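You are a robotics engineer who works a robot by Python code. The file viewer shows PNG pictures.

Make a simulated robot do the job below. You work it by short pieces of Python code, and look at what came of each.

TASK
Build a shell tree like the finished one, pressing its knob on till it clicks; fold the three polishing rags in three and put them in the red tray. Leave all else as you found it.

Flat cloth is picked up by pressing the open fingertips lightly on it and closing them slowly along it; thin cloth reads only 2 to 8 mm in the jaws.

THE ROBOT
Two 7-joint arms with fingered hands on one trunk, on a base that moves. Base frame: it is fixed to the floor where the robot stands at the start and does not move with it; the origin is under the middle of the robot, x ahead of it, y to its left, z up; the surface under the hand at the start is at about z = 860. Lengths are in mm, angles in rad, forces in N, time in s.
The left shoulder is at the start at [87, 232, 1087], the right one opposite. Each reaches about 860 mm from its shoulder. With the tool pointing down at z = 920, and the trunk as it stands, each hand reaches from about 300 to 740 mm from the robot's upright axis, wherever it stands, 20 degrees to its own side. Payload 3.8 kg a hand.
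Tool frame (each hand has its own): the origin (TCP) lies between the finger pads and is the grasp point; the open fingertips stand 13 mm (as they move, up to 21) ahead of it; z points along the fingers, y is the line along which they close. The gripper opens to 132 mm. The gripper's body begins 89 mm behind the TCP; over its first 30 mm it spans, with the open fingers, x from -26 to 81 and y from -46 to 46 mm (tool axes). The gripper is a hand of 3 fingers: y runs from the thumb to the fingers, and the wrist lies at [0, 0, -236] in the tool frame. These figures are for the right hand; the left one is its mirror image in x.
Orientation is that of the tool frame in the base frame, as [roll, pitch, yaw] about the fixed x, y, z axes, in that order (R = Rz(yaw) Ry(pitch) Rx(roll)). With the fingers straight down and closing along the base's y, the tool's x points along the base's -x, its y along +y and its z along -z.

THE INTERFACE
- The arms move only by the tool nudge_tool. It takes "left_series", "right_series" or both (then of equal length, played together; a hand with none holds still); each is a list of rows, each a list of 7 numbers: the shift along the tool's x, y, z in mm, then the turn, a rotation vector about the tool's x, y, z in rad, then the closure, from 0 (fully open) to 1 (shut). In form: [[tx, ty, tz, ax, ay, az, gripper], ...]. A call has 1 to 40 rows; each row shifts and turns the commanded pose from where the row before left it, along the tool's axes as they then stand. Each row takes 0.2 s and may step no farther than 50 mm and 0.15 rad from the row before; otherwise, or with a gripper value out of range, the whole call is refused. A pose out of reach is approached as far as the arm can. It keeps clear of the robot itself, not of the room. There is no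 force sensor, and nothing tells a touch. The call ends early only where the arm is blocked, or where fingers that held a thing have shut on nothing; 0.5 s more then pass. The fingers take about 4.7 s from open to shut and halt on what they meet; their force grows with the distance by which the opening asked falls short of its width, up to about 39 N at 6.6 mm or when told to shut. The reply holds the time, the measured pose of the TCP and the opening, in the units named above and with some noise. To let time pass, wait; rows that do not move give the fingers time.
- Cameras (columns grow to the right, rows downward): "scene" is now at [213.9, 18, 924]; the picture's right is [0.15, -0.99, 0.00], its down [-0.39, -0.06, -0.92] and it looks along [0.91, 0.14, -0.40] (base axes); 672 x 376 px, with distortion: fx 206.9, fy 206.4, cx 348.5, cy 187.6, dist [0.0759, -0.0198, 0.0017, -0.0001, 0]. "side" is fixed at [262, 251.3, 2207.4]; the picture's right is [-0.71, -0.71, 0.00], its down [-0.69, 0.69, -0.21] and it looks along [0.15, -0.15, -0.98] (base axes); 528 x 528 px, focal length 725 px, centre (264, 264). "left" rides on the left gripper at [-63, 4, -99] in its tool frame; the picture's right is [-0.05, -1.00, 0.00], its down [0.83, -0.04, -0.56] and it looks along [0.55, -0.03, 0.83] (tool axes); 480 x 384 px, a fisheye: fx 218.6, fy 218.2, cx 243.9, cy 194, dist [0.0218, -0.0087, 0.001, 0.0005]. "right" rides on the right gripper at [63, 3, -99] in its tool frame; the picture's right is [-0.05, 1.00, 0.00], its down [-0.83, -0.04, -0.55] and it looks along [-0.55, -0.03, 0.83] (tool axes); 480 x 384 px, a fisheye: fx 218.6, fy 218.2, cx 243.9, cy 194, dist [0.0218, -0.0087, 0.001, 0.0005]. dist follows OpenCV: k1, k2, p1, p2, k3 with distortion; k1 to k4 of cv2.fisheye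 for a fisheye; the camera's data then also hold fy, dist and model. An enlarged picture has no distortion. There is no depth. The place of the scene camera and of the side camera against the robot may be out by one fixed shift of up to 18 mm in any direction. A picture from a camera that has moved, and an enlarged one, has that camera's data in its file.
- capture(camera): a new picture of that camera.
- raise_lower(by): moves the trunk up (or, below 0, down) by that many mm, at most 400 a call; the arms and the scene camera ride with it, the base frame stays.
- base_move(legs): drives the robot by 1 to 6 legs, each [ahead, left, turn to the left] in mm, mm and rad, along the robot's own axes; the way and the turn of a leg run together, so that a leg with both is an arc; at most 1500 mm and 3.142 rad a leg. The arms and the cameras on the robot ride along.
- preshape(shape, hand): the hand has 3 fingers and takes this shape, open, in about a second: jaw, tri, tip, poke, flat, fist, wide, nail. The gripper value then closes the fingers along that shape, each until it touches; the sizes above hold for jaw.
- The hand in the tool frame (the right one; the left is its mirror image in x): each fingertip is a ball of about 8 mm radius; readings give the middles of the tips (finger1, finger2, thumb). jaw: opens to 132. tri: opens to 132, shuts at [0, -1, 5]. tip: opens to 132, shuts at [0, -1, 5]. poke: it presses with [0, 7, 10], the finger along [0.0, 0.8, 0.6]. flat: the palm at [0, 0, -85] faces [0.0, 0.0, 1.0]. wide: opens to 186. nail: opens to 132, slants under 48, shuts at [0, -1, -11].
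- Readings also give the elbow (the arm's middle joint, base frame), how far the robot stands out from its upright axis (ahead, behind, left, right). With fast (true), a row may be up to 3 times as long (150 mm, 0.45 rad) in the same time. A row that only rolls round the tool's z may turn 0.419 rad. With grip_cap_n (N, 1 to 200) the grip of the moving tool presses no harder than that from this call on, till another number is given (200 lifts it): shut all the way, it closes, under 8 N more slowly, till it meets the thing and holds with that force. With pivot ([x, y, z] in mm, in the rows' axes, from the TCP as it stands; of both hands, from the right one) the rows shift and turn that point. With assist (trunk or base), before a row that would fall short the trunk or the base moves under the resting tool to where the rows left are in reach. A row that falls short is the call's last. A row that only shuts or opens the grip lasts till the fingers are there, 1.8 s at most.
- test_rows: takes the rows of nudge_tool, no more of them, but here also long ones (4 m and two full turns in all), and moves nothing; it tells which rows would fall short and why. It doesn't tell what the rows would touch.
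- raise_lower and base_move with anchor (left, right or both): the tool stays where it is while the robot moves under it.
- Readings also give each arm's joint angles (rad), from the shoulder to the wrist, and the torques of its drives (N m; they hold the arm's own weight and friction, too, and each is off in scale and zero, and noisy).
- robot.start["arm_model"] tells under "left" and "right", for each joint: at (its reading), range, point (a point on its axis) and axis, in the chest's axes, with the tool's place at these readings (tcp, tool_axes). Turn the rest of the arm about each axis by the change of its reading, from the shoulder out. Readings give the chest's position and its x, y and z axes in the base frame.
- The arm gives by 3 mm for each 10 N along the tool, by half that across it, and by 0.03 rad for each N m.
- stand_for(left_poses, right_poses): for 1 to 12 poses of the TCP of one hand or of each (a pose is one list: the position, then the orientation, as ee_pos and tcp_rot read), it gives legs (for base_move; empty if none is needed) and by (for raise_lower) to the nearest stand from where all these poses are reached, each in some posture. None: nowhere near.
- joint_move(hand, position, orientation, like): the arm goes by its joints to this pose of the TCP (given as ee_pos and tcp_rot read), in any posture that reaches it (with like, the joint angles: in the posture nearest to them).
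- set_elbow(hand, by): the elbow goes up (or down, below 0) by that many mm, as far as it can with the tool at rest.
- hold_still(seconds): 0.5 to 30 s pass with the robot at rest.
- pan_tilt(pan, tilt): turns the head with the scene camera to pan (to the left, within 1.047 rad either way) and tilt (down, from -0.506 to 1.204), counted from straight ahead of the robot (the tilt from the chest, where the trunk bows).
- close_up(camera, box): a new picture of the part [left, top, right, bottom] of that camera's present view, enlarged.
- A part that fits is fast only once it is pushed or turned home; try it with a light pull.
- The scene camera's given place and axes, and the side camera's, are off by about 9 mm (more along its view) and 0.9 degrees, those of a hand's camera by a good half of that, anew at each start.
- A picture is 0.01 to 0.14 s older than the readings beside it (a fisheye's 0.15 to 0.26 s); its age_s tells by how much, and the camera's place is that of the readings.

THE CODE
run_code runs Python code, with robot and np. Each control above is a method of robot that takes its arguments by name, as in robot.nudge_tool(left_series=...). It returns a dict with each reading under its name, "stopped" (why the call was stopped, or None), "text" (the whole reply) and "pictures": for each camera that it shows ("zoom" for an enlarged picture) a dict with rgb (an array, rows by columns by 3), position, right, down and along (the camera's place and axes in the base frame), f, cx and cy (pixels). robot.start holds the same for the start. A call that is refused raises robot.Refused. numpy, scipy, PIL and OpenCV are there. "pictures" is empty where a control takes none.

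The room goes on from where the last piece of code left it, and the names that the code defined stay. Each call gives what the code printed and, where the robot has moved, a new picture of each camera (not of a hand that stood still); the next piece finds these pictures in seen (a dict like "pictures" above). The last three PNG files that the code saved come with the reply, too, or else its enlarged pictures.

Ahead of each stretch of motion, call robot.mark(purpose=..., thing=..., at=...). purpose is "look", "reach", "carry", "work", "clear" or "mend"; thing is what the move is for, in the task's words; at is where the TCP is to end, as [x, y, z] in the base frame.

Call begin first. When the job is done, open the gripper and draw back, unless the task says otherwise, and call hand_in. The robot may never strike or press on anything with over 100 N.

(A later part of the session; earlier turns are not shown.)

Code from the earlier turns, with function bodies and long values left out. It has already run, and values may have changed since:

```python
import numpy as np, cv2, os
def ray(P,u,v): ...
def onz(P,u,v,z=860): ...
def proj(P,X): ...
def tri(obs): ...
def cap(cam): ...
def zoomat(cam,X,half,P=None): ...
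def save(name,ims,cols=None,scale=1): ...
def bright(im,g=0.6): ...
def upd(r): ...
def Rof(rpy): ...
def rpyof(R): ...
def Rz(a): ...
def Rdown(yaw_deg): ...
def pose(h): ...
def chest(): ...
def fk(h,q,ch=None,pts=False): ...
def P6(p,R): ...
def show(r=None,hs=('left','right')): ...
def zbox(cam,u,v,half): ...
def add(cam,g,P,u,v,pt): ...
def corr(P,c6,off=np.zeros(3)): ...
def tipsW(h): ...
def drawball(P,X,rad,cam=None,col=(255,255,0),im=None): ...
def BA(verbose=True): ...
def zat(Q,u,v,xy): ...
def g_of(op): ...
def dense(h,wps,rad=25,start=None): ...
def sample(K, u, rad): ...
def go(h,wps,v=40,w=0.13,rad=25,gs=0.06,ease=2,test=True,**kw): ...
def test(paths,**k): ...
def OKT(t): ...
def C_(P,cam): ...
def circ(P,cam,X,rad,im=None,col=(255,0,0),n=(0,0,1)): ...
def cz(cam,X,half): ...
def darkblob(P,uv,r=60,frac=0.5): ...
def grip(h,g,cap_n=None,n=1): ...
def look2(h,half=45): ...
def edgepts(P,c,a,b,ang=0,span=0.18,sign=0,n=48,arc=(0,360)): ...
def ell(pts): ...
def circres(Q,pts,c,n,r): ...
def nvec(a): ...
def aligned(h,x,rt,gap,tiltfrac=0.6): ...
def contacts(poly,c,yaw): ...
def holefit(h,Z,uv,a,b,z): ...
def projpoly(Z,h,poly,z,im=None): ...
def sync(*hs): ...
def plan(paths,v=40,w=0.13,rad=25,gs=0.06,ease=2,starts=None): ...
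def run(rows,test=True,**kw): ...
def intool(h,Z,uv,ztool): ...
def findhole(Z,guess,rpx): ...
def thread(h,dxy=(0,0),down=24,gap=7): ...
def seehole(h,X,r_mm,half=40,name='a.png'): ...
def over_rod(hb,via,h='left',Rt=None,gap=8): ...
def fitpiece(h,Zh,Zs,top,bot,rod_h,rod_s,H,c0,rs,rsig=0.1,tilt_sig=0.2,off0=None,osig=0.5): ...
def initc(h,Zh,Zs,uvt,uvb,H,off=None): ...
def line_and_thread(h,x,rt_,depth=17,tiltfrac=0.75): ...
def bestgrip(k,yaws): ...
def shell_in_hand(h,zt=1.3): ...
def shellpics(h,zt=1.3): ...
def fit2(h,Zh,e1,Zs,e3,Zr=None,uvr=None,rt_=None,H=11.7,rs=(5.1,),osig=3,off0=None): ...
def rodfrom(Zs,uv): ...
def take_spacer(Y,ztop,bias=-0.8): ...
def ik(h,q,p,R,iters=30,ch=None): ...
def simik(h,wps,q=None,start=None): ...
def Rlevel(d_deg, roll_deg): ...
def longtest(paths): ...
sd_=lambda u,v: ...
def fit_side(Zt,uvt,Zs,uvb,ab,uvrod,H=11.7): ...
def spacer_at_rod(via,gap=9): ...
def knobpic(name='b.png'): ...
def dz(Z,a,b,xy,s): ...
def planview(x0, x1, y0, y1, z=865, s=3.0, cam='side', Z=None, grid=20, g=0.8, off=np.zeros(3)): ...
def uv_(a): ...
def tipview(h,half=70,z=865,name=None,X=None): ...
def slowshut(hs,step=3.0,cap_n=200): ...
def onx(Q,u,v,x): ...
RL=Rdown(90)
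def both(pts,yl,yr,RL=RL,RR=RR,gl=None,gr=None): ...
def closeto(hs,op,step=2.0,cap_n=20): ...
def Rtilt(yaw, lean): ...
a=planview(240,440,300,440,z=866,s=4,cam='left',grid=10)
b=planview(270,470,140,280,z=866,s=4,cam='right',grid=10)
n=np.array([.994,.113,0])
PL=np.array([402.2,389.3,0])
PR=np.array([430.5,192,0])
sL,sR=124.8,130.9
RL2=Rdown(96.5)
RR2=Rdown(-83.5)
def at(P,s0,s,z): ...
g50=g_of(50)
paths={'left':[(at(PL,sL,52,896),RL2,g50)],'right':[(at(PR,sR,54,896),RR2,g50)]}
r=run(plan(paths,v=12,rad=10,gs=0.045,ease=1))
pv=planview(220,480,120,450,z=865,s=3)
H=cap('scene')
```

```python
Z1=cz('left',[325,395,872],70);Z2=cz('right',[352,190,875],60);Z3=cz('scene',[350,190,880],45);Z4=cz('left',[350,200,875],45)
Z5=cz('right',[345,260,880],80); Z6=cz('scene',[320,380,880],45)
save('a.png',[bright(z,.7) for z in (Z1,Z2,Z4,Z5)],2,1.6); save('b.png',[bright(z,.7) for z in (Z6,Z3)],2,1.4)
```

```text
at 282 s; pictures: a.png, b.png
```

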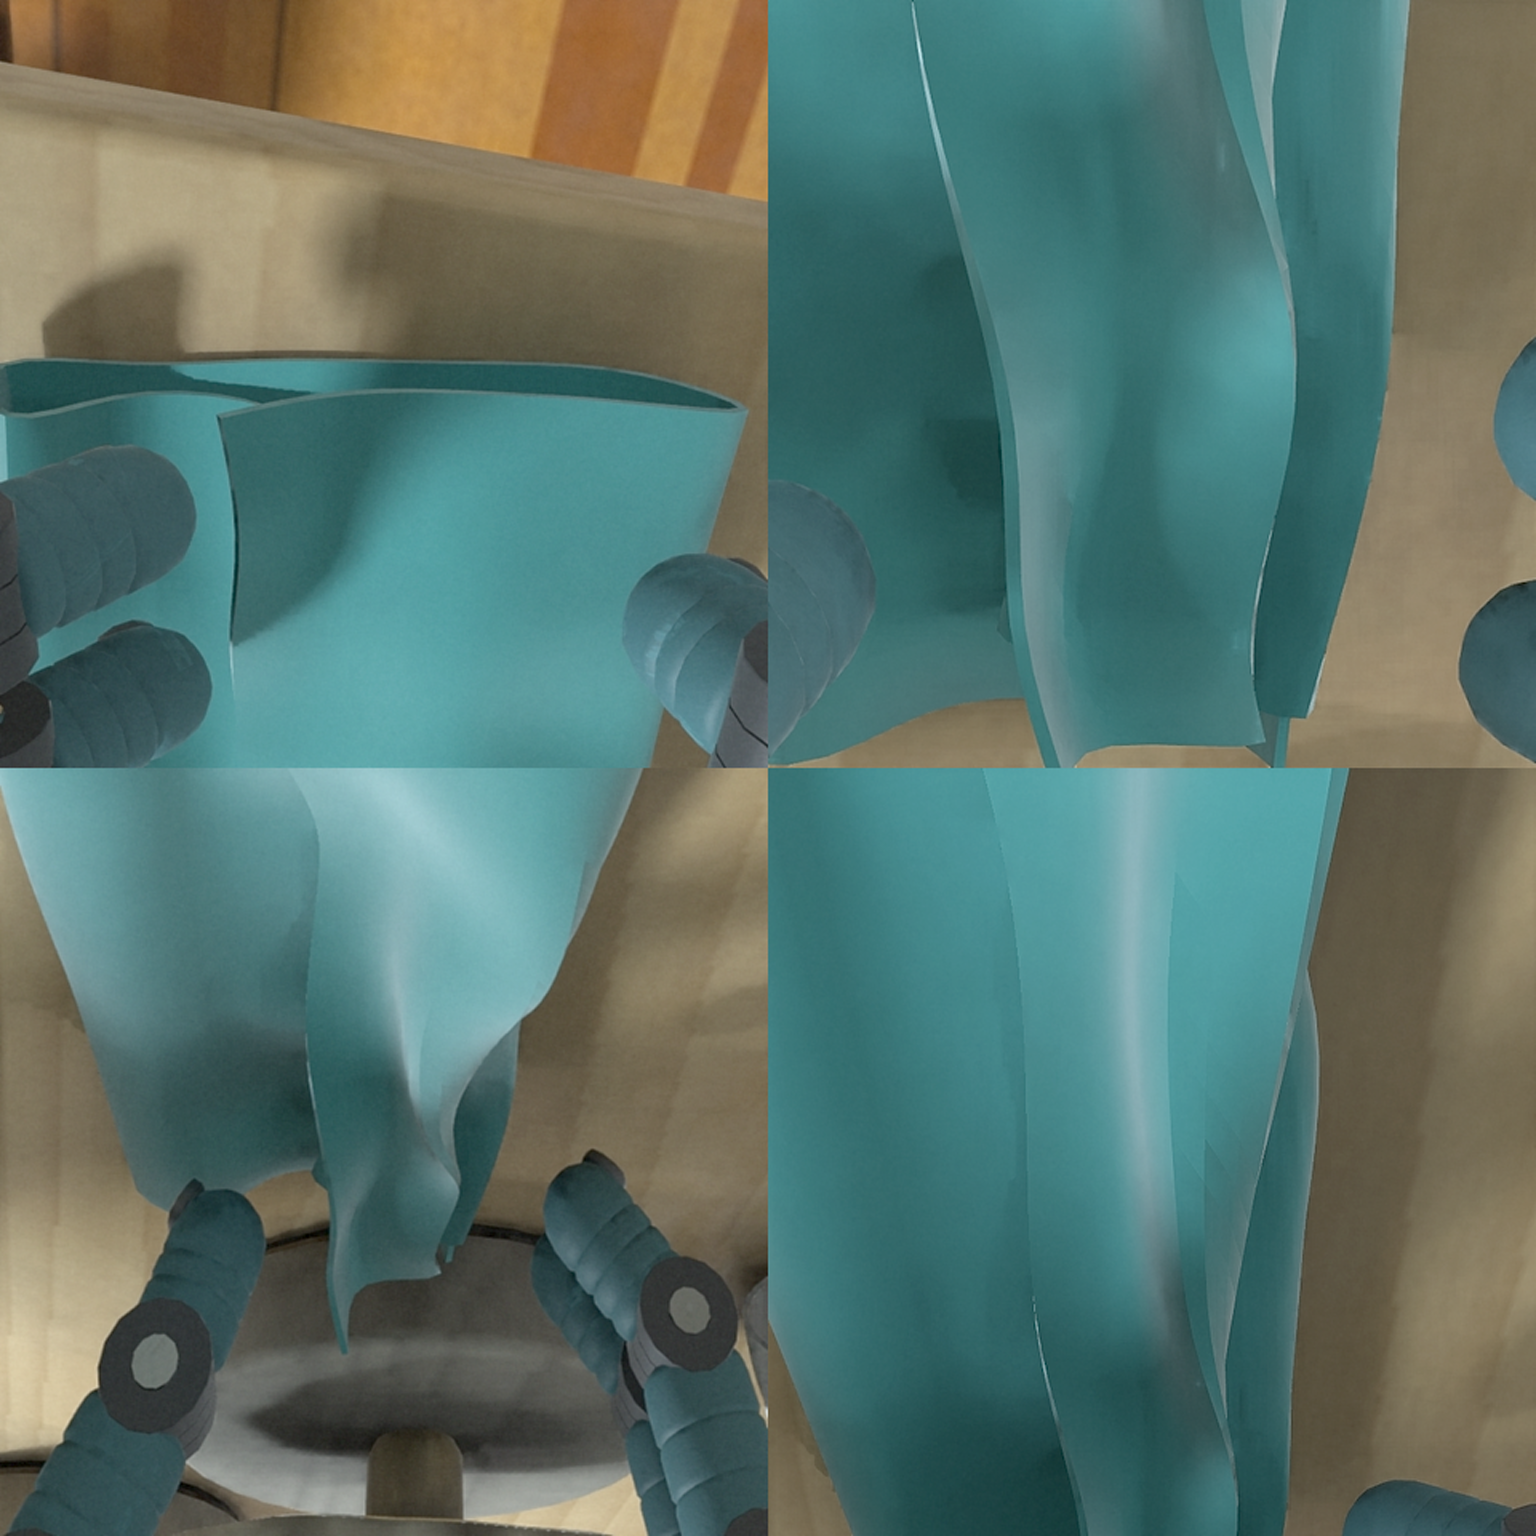

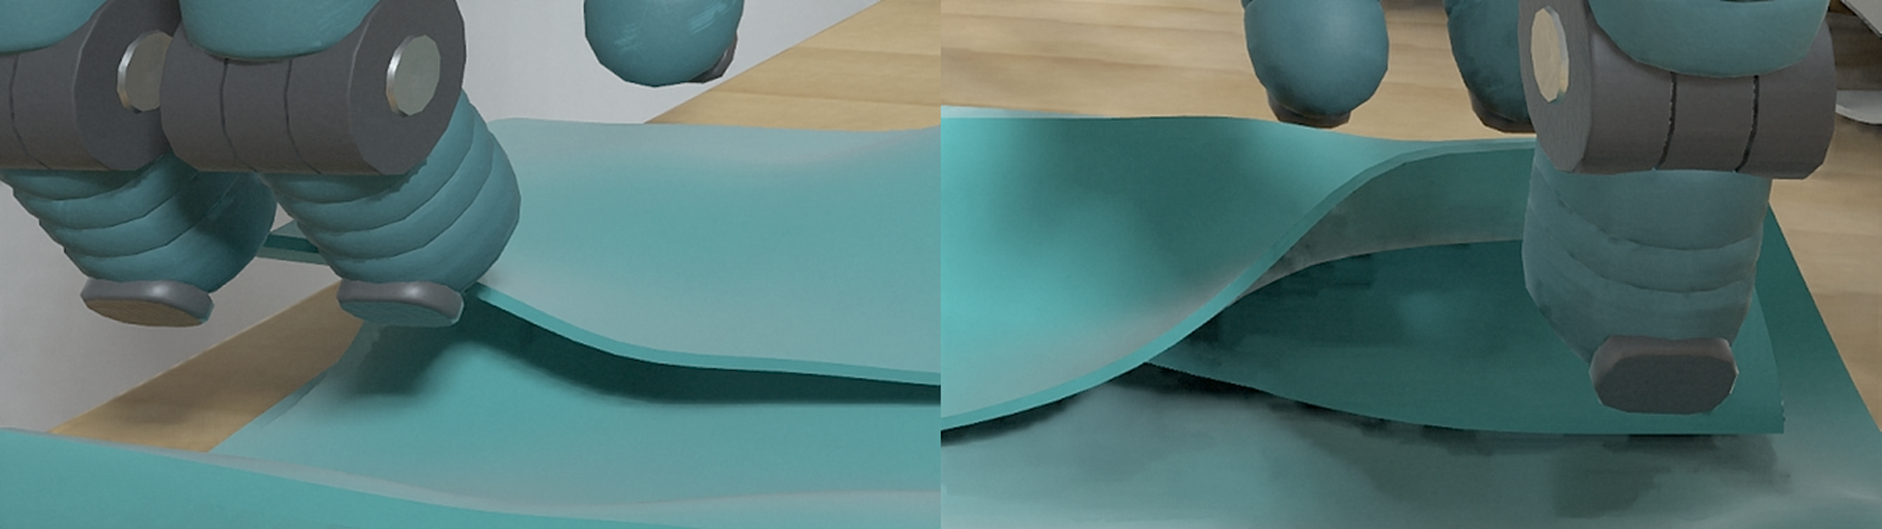

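```python
QL1,QR2,QS3,QL4,QR5,QS6=C_(Z1,'left'),C_(Z2,'right'),C_(Z3,'scene'),C_(Z4,'left'),C_(Z5,'right'),C_(Z6,'scene')
Rf=C_(cap('right'),'right'); Lf=C_(cap('left'),'left')
def sof(P): return round(float(n@(P-np.array([276,393,0]))),1)
def T(*a):
    X=tri(list(a)); X=X[0] if isinstance(X,tuple) else X
    print(np.round(X,1),'s',sof(X)); return X
print('right hem corner'); T((QL4,345/1.6,584/1.6),(Rf,(1435-960)/2,450/2))
print('right pleat top fold end'); T((QL4,441/1.6,(1272-768)/1.6),(QR2,(1265-768)/1.6,742/1.6))
print('right U bottom'); T((QL4,357/1.6,(1290-768)/1.6),(QR2,(1092-768)/1.6,750/1.6))
print('right 2nd fold end'); T((QL4,458/1.6,(1246-768)/1.6),(QR2,(1310-768)/1.6,716/1.6))
print('left hem corner'); T((QL1,219/1.6,415/1.6),(QS6,257/1.4,240/1.4))
# hem line at right: rays of right cam vs head cam
for u,v in [(1370,170),(1290,235),(1200,330),(1100,390),(950,425)]:
    o,d=ray(QS3,(u-941)/1.4,v/1.4)
    best=None
    for uu,vv in [(912,3),(930,110),(960,230),(990,340),(1005,450),(1010,600),(1025,700),(1045,765)]:
        pass
    print((u,v),[np.round(o+d*(x-o[0])/d[0],1) for x in (335,343)])
for uu,vv in [(912,3),(960,230),(1005,450),(1025,700)]:
    print((uu,vv),[np.round(onz(QR2,(uu-768)/1.6,vv/1.6,z),1) for z in (875,885,895)])
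print(tipsW('left'),tipsW('right'))
```

```text
right hem corner
[346.9 168.1 903.4] s 45.0
right pleat top fold end
[364.7 164.1 888.9] s 62.3
right U bottom
[348.9 165.2 893. ] s 46.7
right 2nd fold end
[368.6 164.1 884.6] s 66.2
left hem corner
[307.6 395.7 884.7] s 31.8
(1370, 170) [array([335. , 196. , 894.6]), array([343. , 194.9, 891.8])]
(1290, 235) [array([335. , 203. , 888.1]), array([343. , 202.2, 885. ])]
(1200, 330) [array([335. , 210.9, 878.6]), array([343. , 210.4, 875.2])]
(1100, 390) [array([335. , 220. , 872.1]), array([343. , 219.8, 868.4])]
(950, 425) [array([335. , 233.9, 867.5]), array([343. , 234.2, 863.6])]
(912, 3) [array([332. , 221.5, 875. ]), array([333.3, 222.9, 885. ]), array([334.7, 224.4, 895. ])]
(960, 230) [array([335.7, 204.7, 875. ]), array([336.7, 207.8, 885. ]), array([337.6, 210.8, 895. ])]
(1005, 450) [array([339.8, 185. , 875. ]), array([340.4, 189.9, 885. ]), array([341. , 194.8, 895. ])]
(1025, 700) [array([342.6, 156.8, 875. ]), array([342.9, 164.3, 885. ]), array([343.3, 171.9, 895. ])]
[array([295.5, 388.7, 891.2]), array([298.9, 364.5, 892.2]), array([363.8, 384.4, 891.9])] [array([385.7, 199.2, 888.5]), array([387.3, 175.8, 888.2]), array([321.4, 179.7, 890.9])]
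at 282 s; pictures: none, as the robot has not moved
```

```python
P0=np.array([276,393,0.]); tt=np.array([-.113,.994,0])
def SP(s,t,z): return P0+n*s+tt*t+np.array([0,0,z])
print('right t',tt@(np.array([343,186,0])-P0),'left t',tt@(np.array([310,385,0])-P0))
RLt=Rtilt(96.5,20); g26=g_of(26); g18=g_of(18)
fl=RLt@np.array([0,21,5.]); print(fl)
pl=SP(21,-11,877.5)-fl; print(pl,sof(pl))
pr=SP(42,-214,894)
robot.mark(purpose='mend',thing='teal polishing rag (second flap is short and pleated)',at=pr.tolist())
paths={'left':[(pl+[-4,0,14],Rtilt(96.5,14),g_of(34)),(pl+[-2,0,7],RLt,g26),(pl,RLt,g26)],'right':[(SP(50,-216,911),RR2,g_of(40)),(pr+[0,0,17],RR2,g18),(pr,RR2,g18)]}
longtest(paths)
r=run(plan(paths,v=9,rad=4,gs=0.045,ease=1)); show(r,['left','right'])
Z1=cz('left',[315,390,872],70);Z2=cz('right',[345,190,880],60);Z3=cz('scene',[345,190,885],45);Z6=cz('scene',[315,380,880],45);Z4=cz('left',[345,195,885],45)
save('a.png',[bright(z,.7) for z in (Z1,Z2,Z4)],3,1.3); save('b.png',[bright(z,.7) for z in (Z6,Z3)],2,1.4)
```

```text
right t -213.329 left t -11.794
[-17.9  -2.  -11.9]
[316.  386.5 889.4] 39.0
every row is in reach
left fingertips at the last pose, as now bent (base frame): [[285.0, 395.0, 874.0], [289.0, 371.0, 874.0], [349.0, 389.0, 898.0]]
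right fingertips at the last pose, as now bent (base frame): [[374.0, 201.0, 887.0], [376.0, 177.0, 887.0], [309.0, 181.0, 889.0]]
   right measured - commanded [-0.2 -0.  -1.5] ang 0.002
stopped: None t 284.5
left [315.6 385.3 890.2] yaw 96.3 tilt 19.8 open 26.2 tips [[-12.4, 20.3, 5.2], [12.2, 21.5, 5.7], [0.1, -22.2, 3.6]] q [2.288, 1.356, -1.677, 2.463, -1.738, 1.321, 1.735] elbow [194.9, 661.0, 1193.0]
right [341.7 185.  892.5] yaw -83.4 tilt 0.1 open 15.6 tips [[11.6, 16.4, 5.8], [-12.2, 17.1, 5.1], [0.3, -18.3, 4.1]] q [2.405, 0.833, -1.738, 1.864, 1.936, -1.243, 1.304] elbow [272.0, -92.0, 1215.1]
base [-106.1, 214.5, -0.001] chest [-63.3, 209.0, 1072.4]
at 285 s; pictures: scene, right, left, side, a.png, b.png
```

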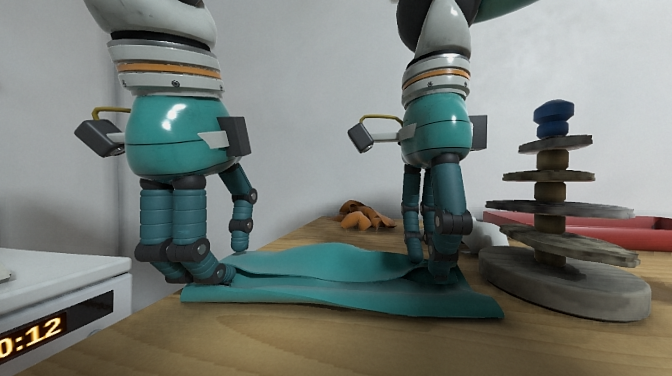

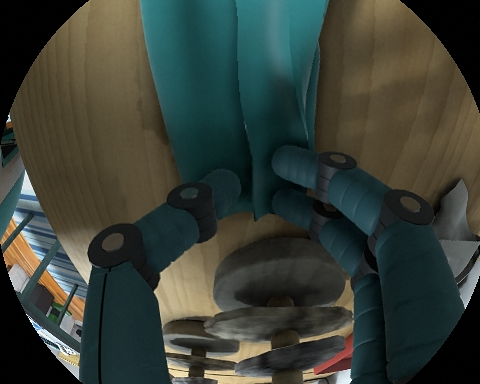

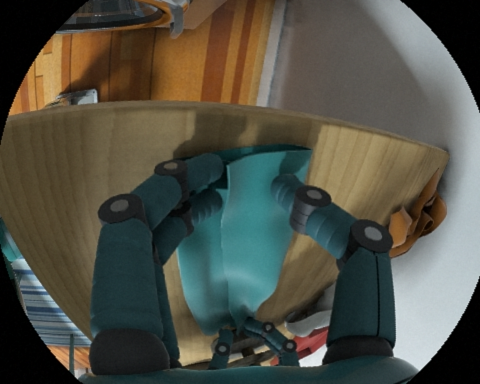

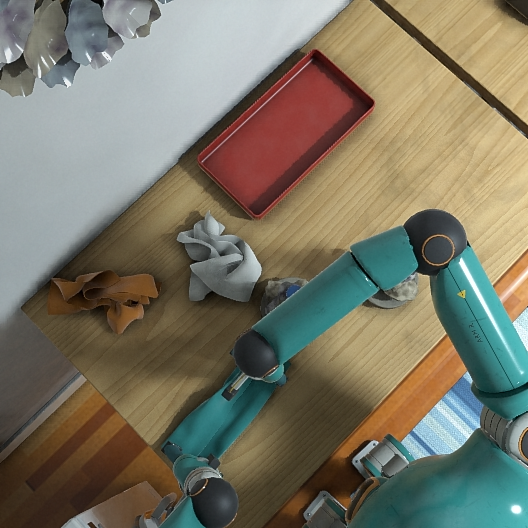

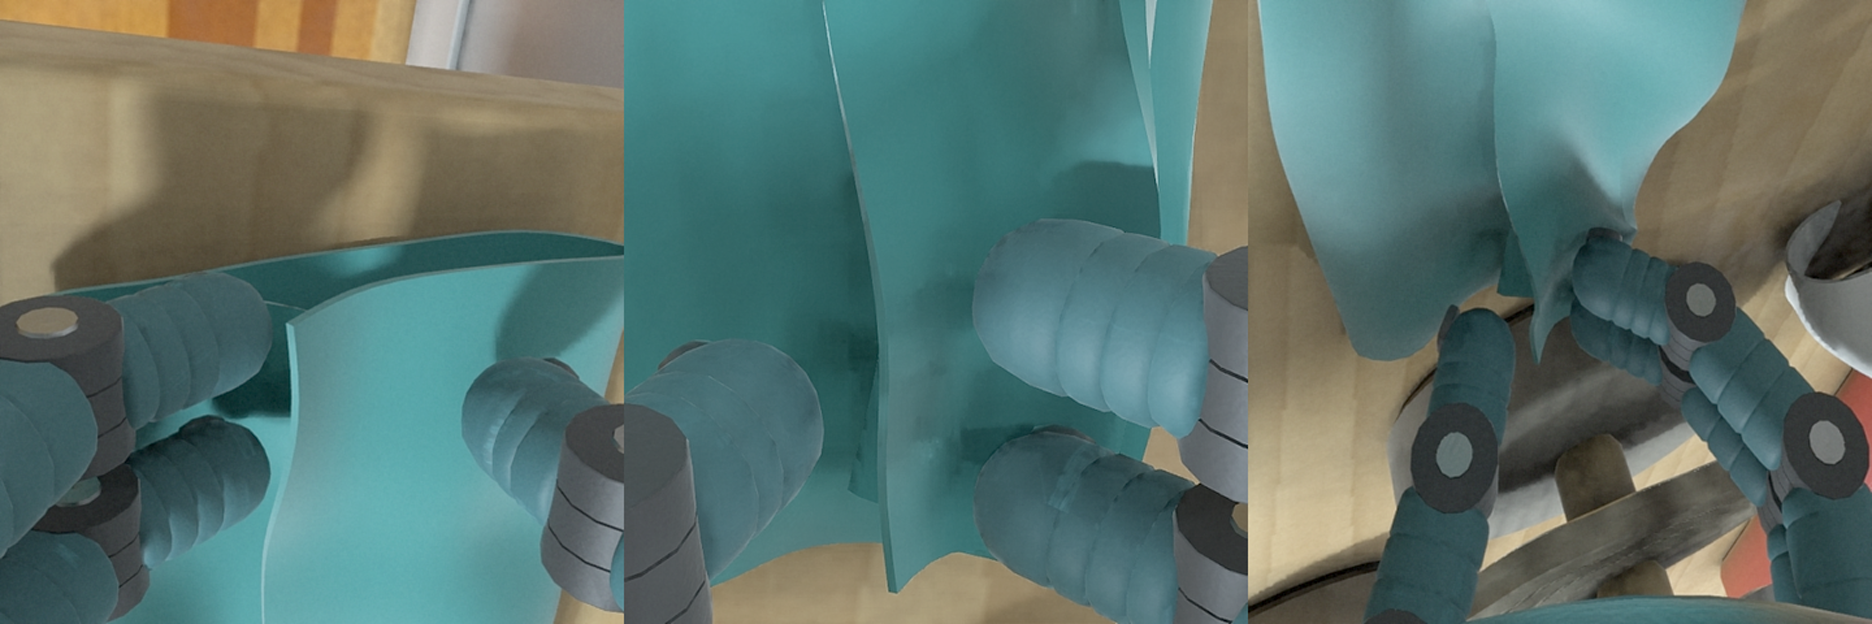

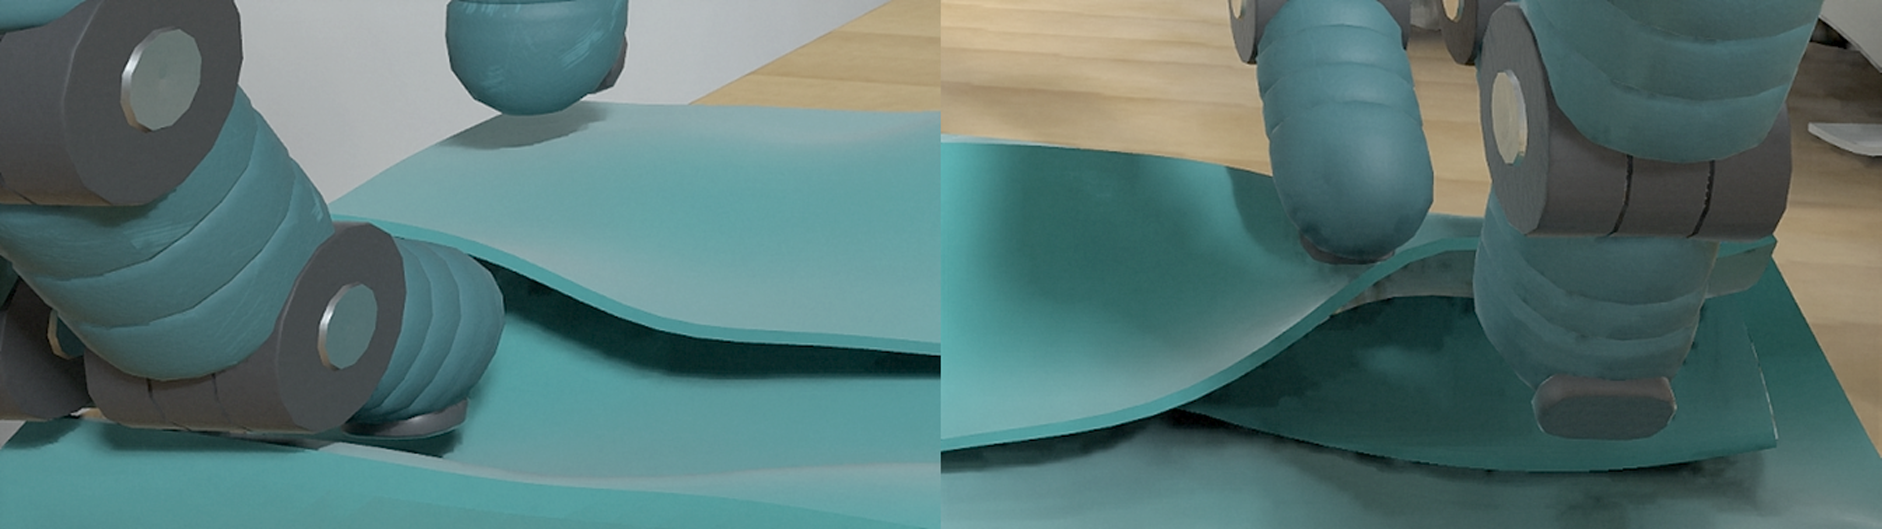

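```python
paths={'left':[(pl+n*4+[0,0,-1],RLt,1.0)],'right':[(pr+[0,0,-1.5],RR2,1.0)]}
rows=plan(paths,v=9,rad=4,gs=0.028,ease=1)
for h in rows: rows[h]+= [[0,0,0,0,0,0,1.0]]*2
r=run(rows,grip_cap_n=10); show(r,['left','right'])
Z1=cz('left',[315,390,880],60);Z2=cz('right',[345,190,885],60);Z3=cz('scene',[345,190,885],45);Z6=cz('scene',[315,380,880],45);Z4=cz('left',[345,195,885],45)
save('a.png',[bright(z,.7) for z in (Z1,Z2,Z4)],3,1.3); save('b.png',[bright(z,.7) for z in (Z6,Z3)],2,1.4)
```

```text
stopped: None t 288.4
left [319.8 386.3 889.2] yaw 96.3 tilt 19.9 open 2.7 tips [[-12.1, 5.9, 4.7], [12.2, 6.9, 3.6], [-0.1, -5.9, 2.5]] q [2.281, 1.356, -1.677, 2.45, -1.742, 1.318, 1.723] elbow [195.1, 661.9, 1191.0]
right [342.  185.  891.8] yaw -83.4 tilt 0.0 open 7.1 tips [[12.9, 6.4, 4.2], [-12.1, 9.1, 3.5], [0.0, -8.1, 1.7]] q [2.403, 0.833, -1.74, 1.864, 1.934, -1.241, 1.306] elbow [272.0, -92.0, 1215.1]
base [-106.1, 214.5, -0.001] chest [-63.2, 209.0, 1072.4]
at 288 s; pictures: scene, right, left, side, a.png, b.png
```

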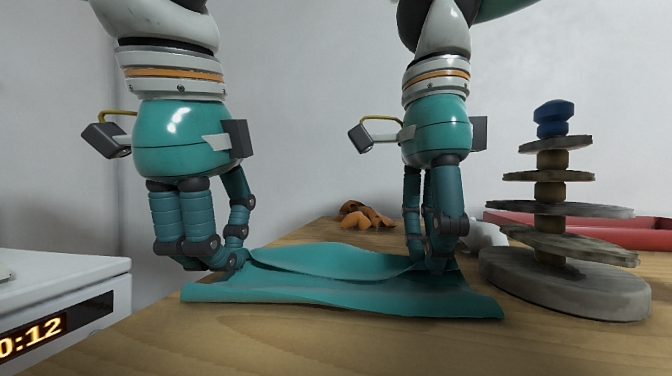

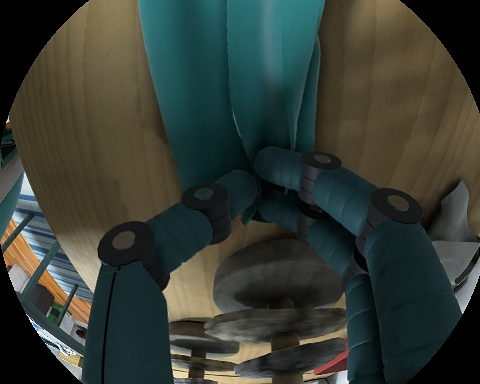

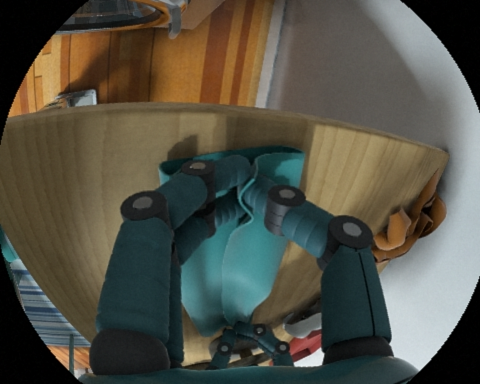

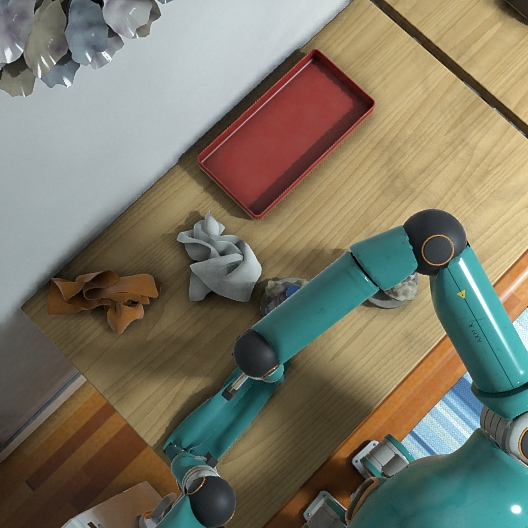

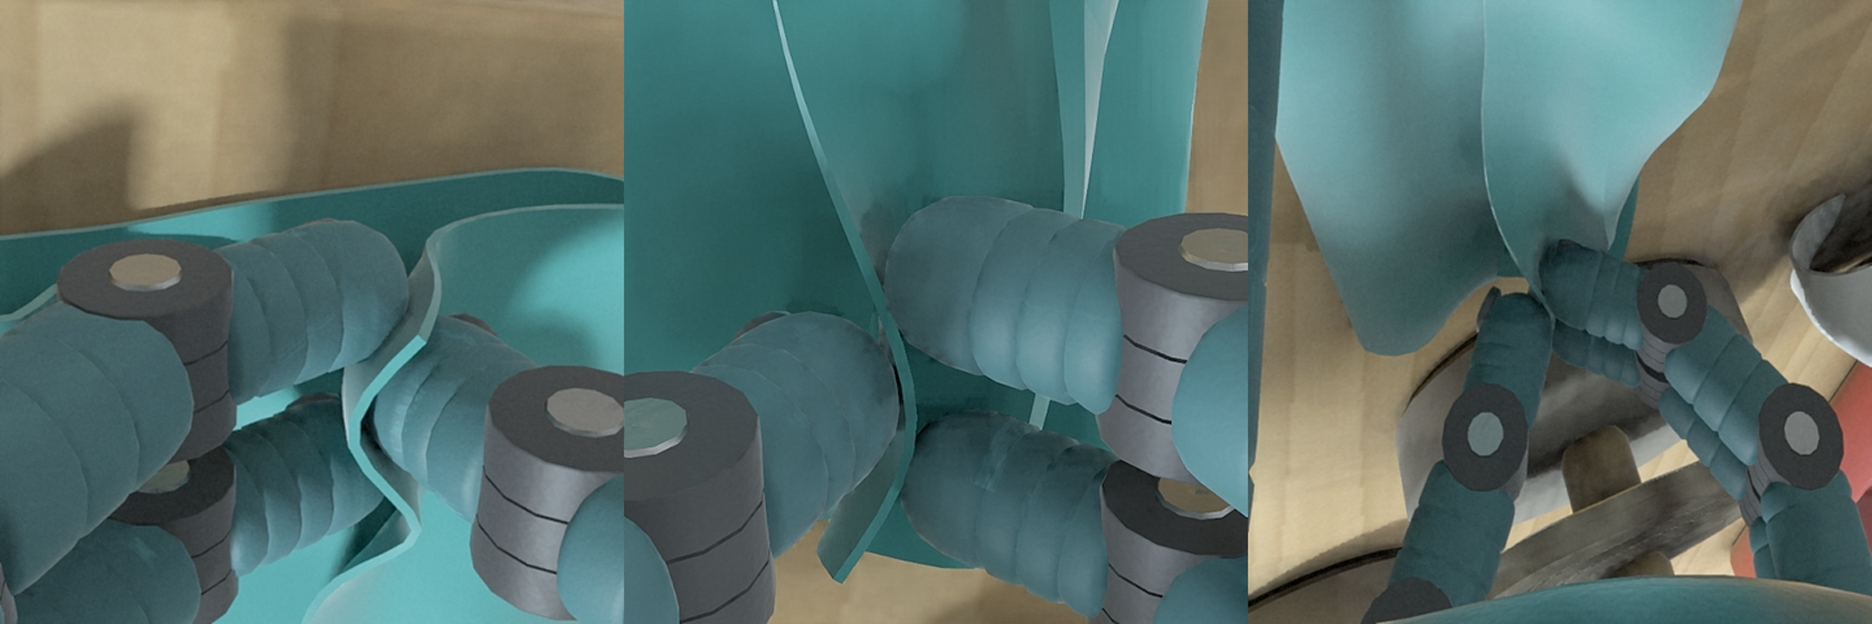

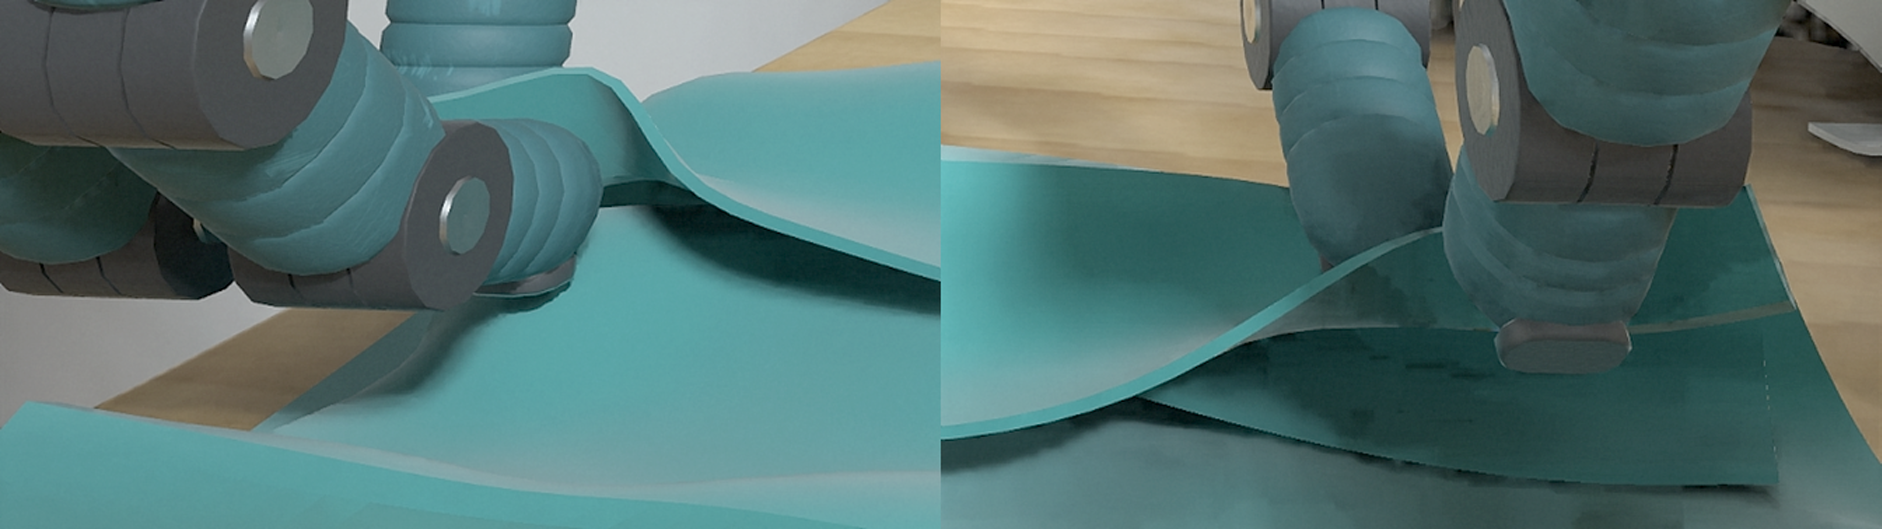

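```python
RRt=Rtilt(-83.5,-15)
robot.mark(purpose='work',thing='teal polishing rag (second fold)',at=SP(13,-216,890).tolist())
paths={'left':[(SP(34,-11,894),RLt,1.0),(SP(24,-11,893),RLt,1.0)],'right':[(SP(28,-215,897),Rtilt(-83.5,-8),1.0),(SP(13,-216,890),RRt,1.0)]}
r=run(plan(paths,v=7,rad=5,ease=1)); show(r,['left','right'])
pv=planview(220,440,120,450,z=868,s=3)
H=cap('scene')
save('a.png',[pv],1,1); save('b.png',[bright(cap('left'),.7),bright(cap('right'),.7)],2,2); save('c.png',[H['rgb']],1,2)
```

```text
left measured - commanded [-0.2 -1.   1.4] ang 0.003
stopped: None t 290.1
left [300.9 383.8 894.4] yaw 96.4 tilt 20.0 open 2.4 tips [[-12.1, 5.9, 4.7], [12.3, 6.4, 3.7], [-0.1, -5.9, 2.5]] q [2.464, 1.346, -1.848, 2.51, -1.717, 1.25, 1.792] elbow [187.1, 653.0, 1221.0]
right [313.5 180.1 889.5] yaw -83.3 tilt 14.8 open 6.5 tips [[12.9, 6.4, 4.2], [-11.8, 8.4, 4.2], [0.0, -8.1, 1.7]] q [2.515, 0.873, -1.81, 2.196, 1.613, -1.114, 1.695] elbow [255.9, -98.7, 1244.0]
base [-106.2, 214.5, -0.001] chest [-62.9, 209.0, 1071.6]
at 290 s; pictures: scene, right, left, side, a.png, b.png, c.png
```

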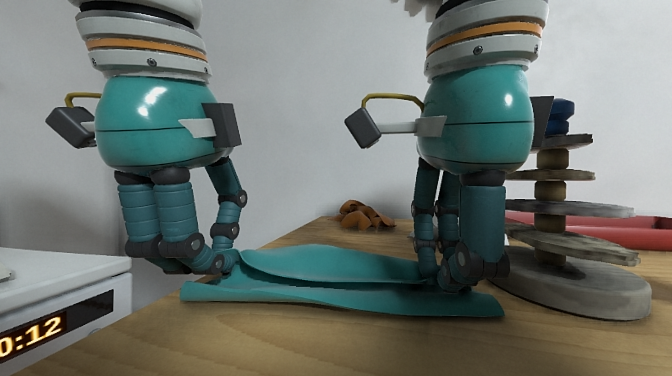

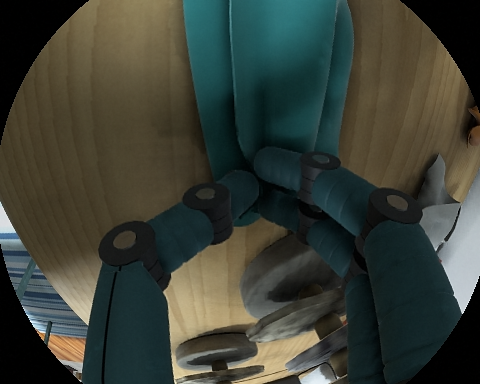

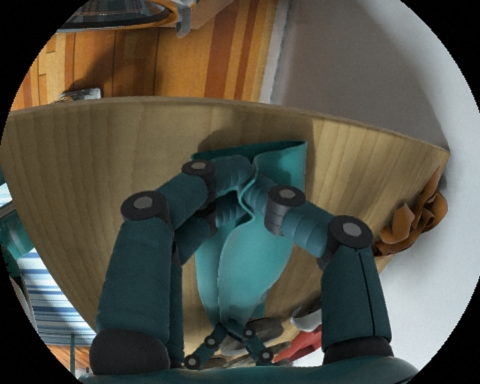

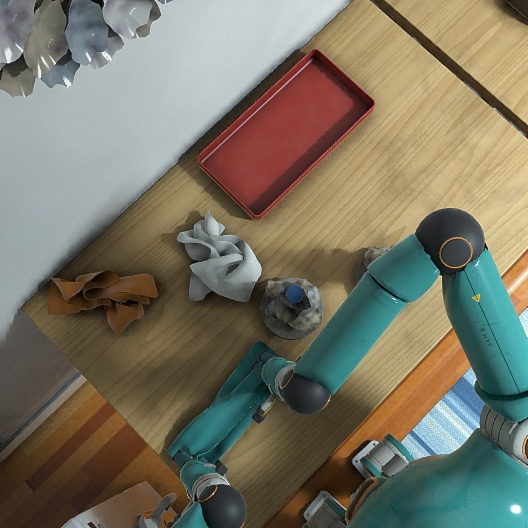

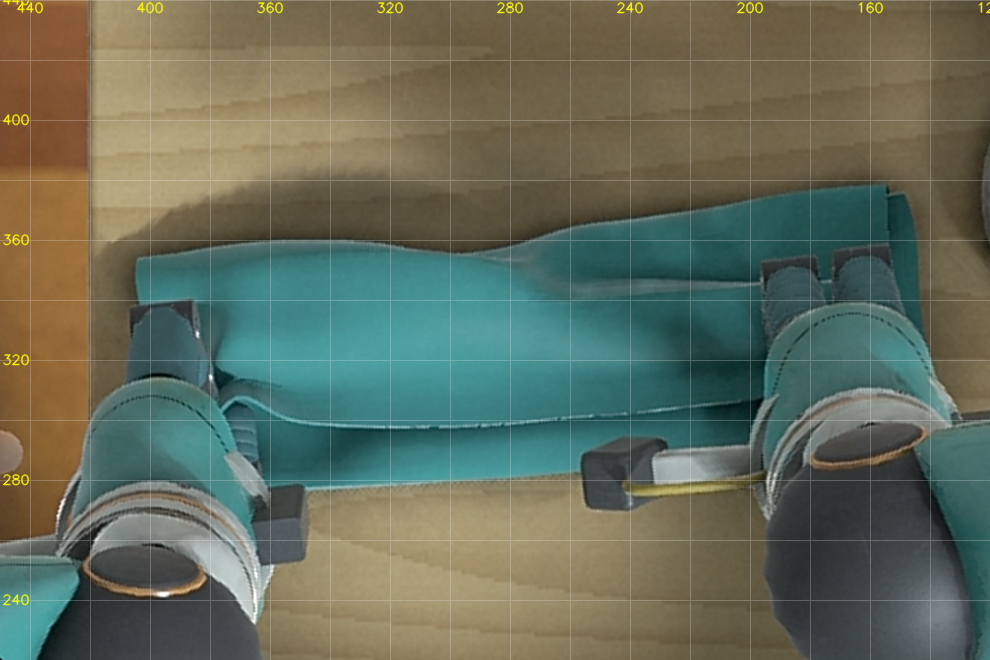

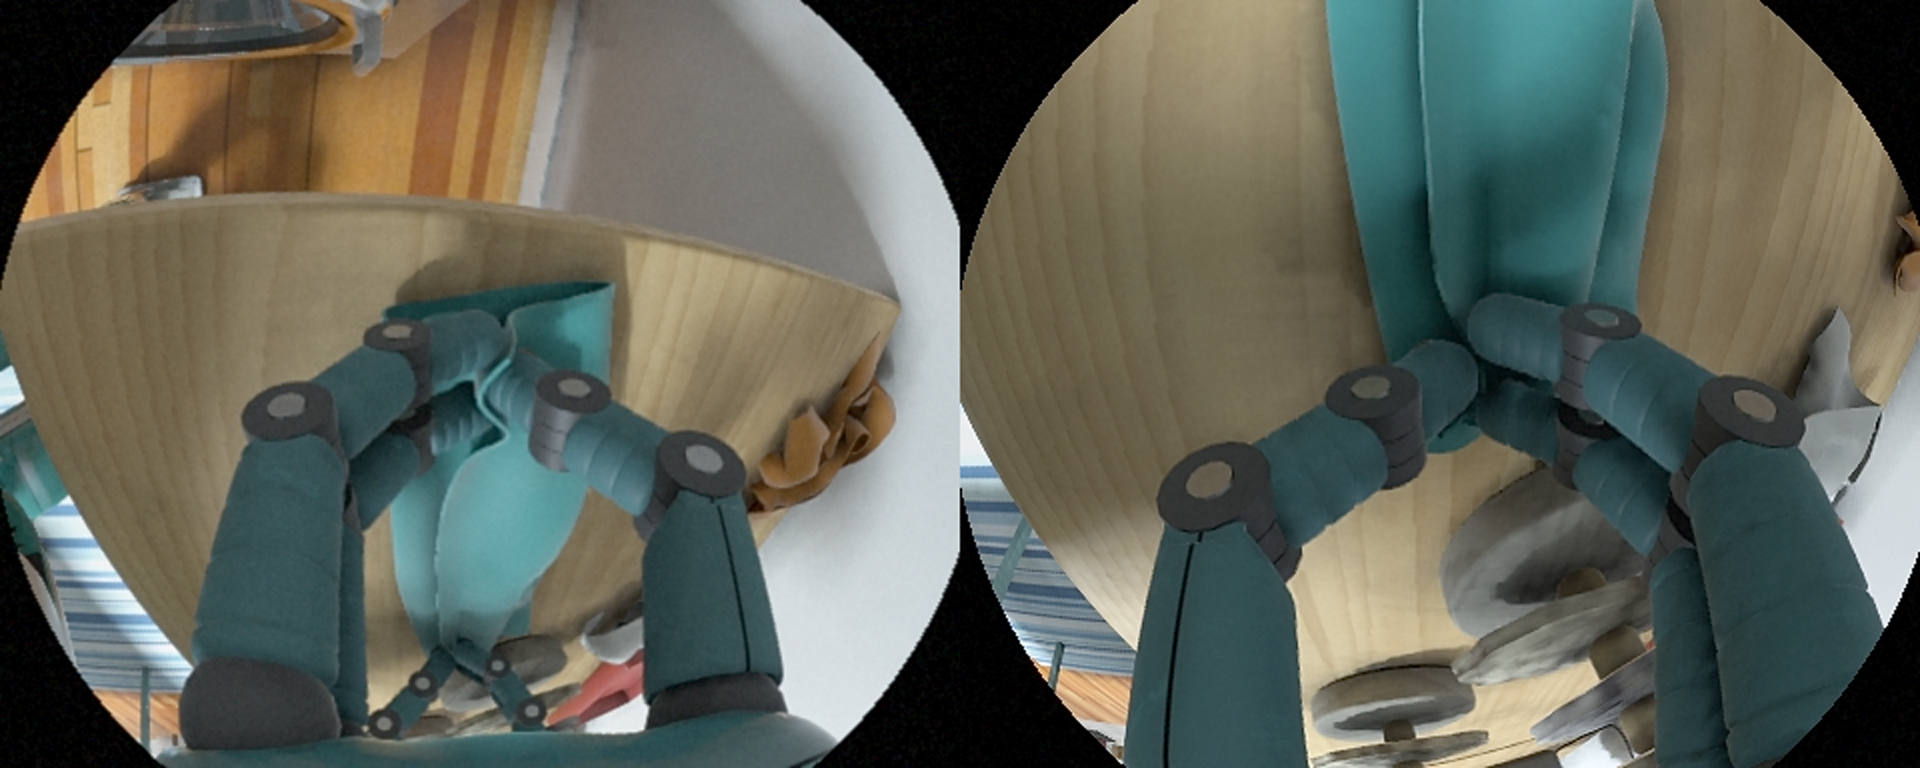

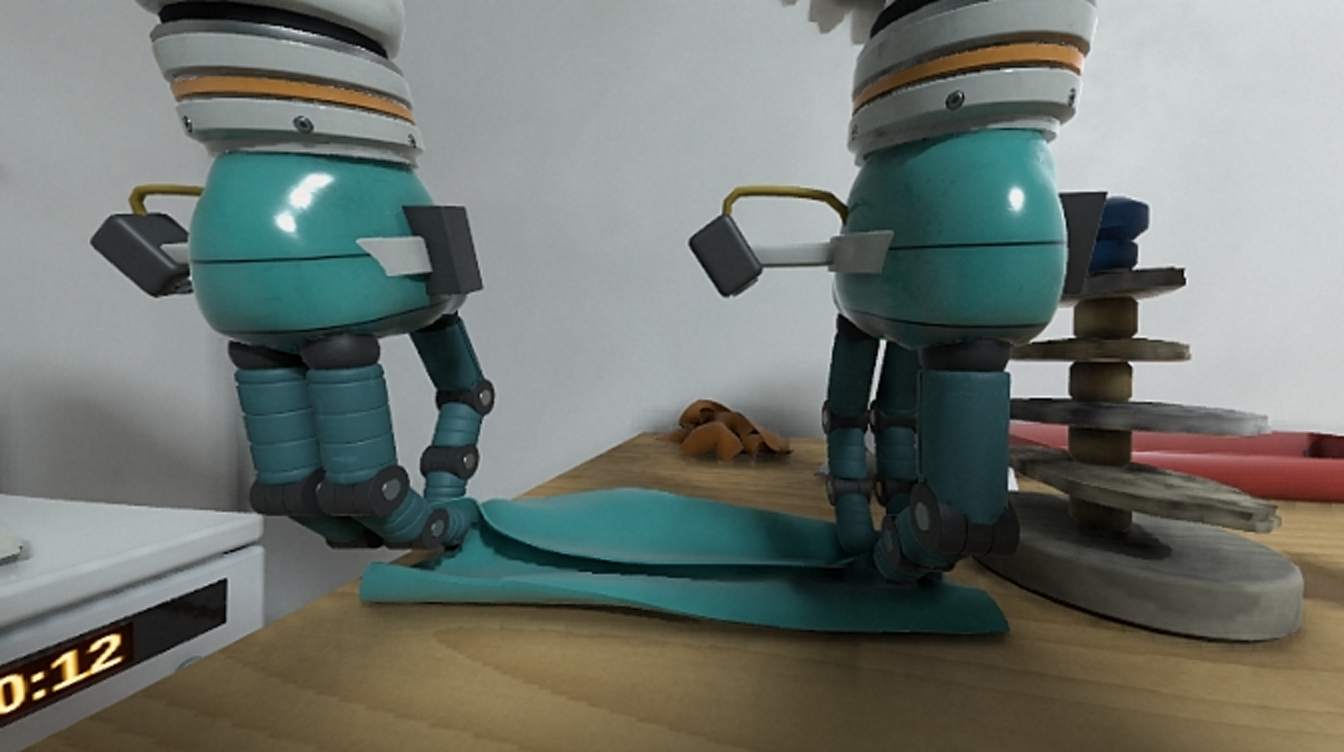

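```python
r=go('right',[(SP(-3,-217,893),RRt,1.0)],v=6,ease=1); show(r,['right'])
pv=planview(220,440,120,450,z=868,s=3)
Z4=cz('left',[335,200,875],45); Z2=cz('right',[335,200,875],90)
save('a.png',[pv],1,1); save('b.png',[bright(Z4,.7),bright(Z2,.7)],2,1.6)
```

```text
stopped: None t 291.3
right [297.1 177.  892.2] yaw -83.3 tilt 14.7 open 6.5 tips [[12.9, 6.4, 4.2], [-11.8, 8.4, 4.2], [0.0, -8.1, 1.7]] q [2.529, 0.881, -1.798, 2.25, 1.611, -1.122, 1.742] elbow [252.9, -100.8, 1247.1]
base [-106.1, 214.5, -0.001] chest [-63.0, 208.9, 1071.6]
at 291 s; pictures: scene, right, side, a.png, b.png
```

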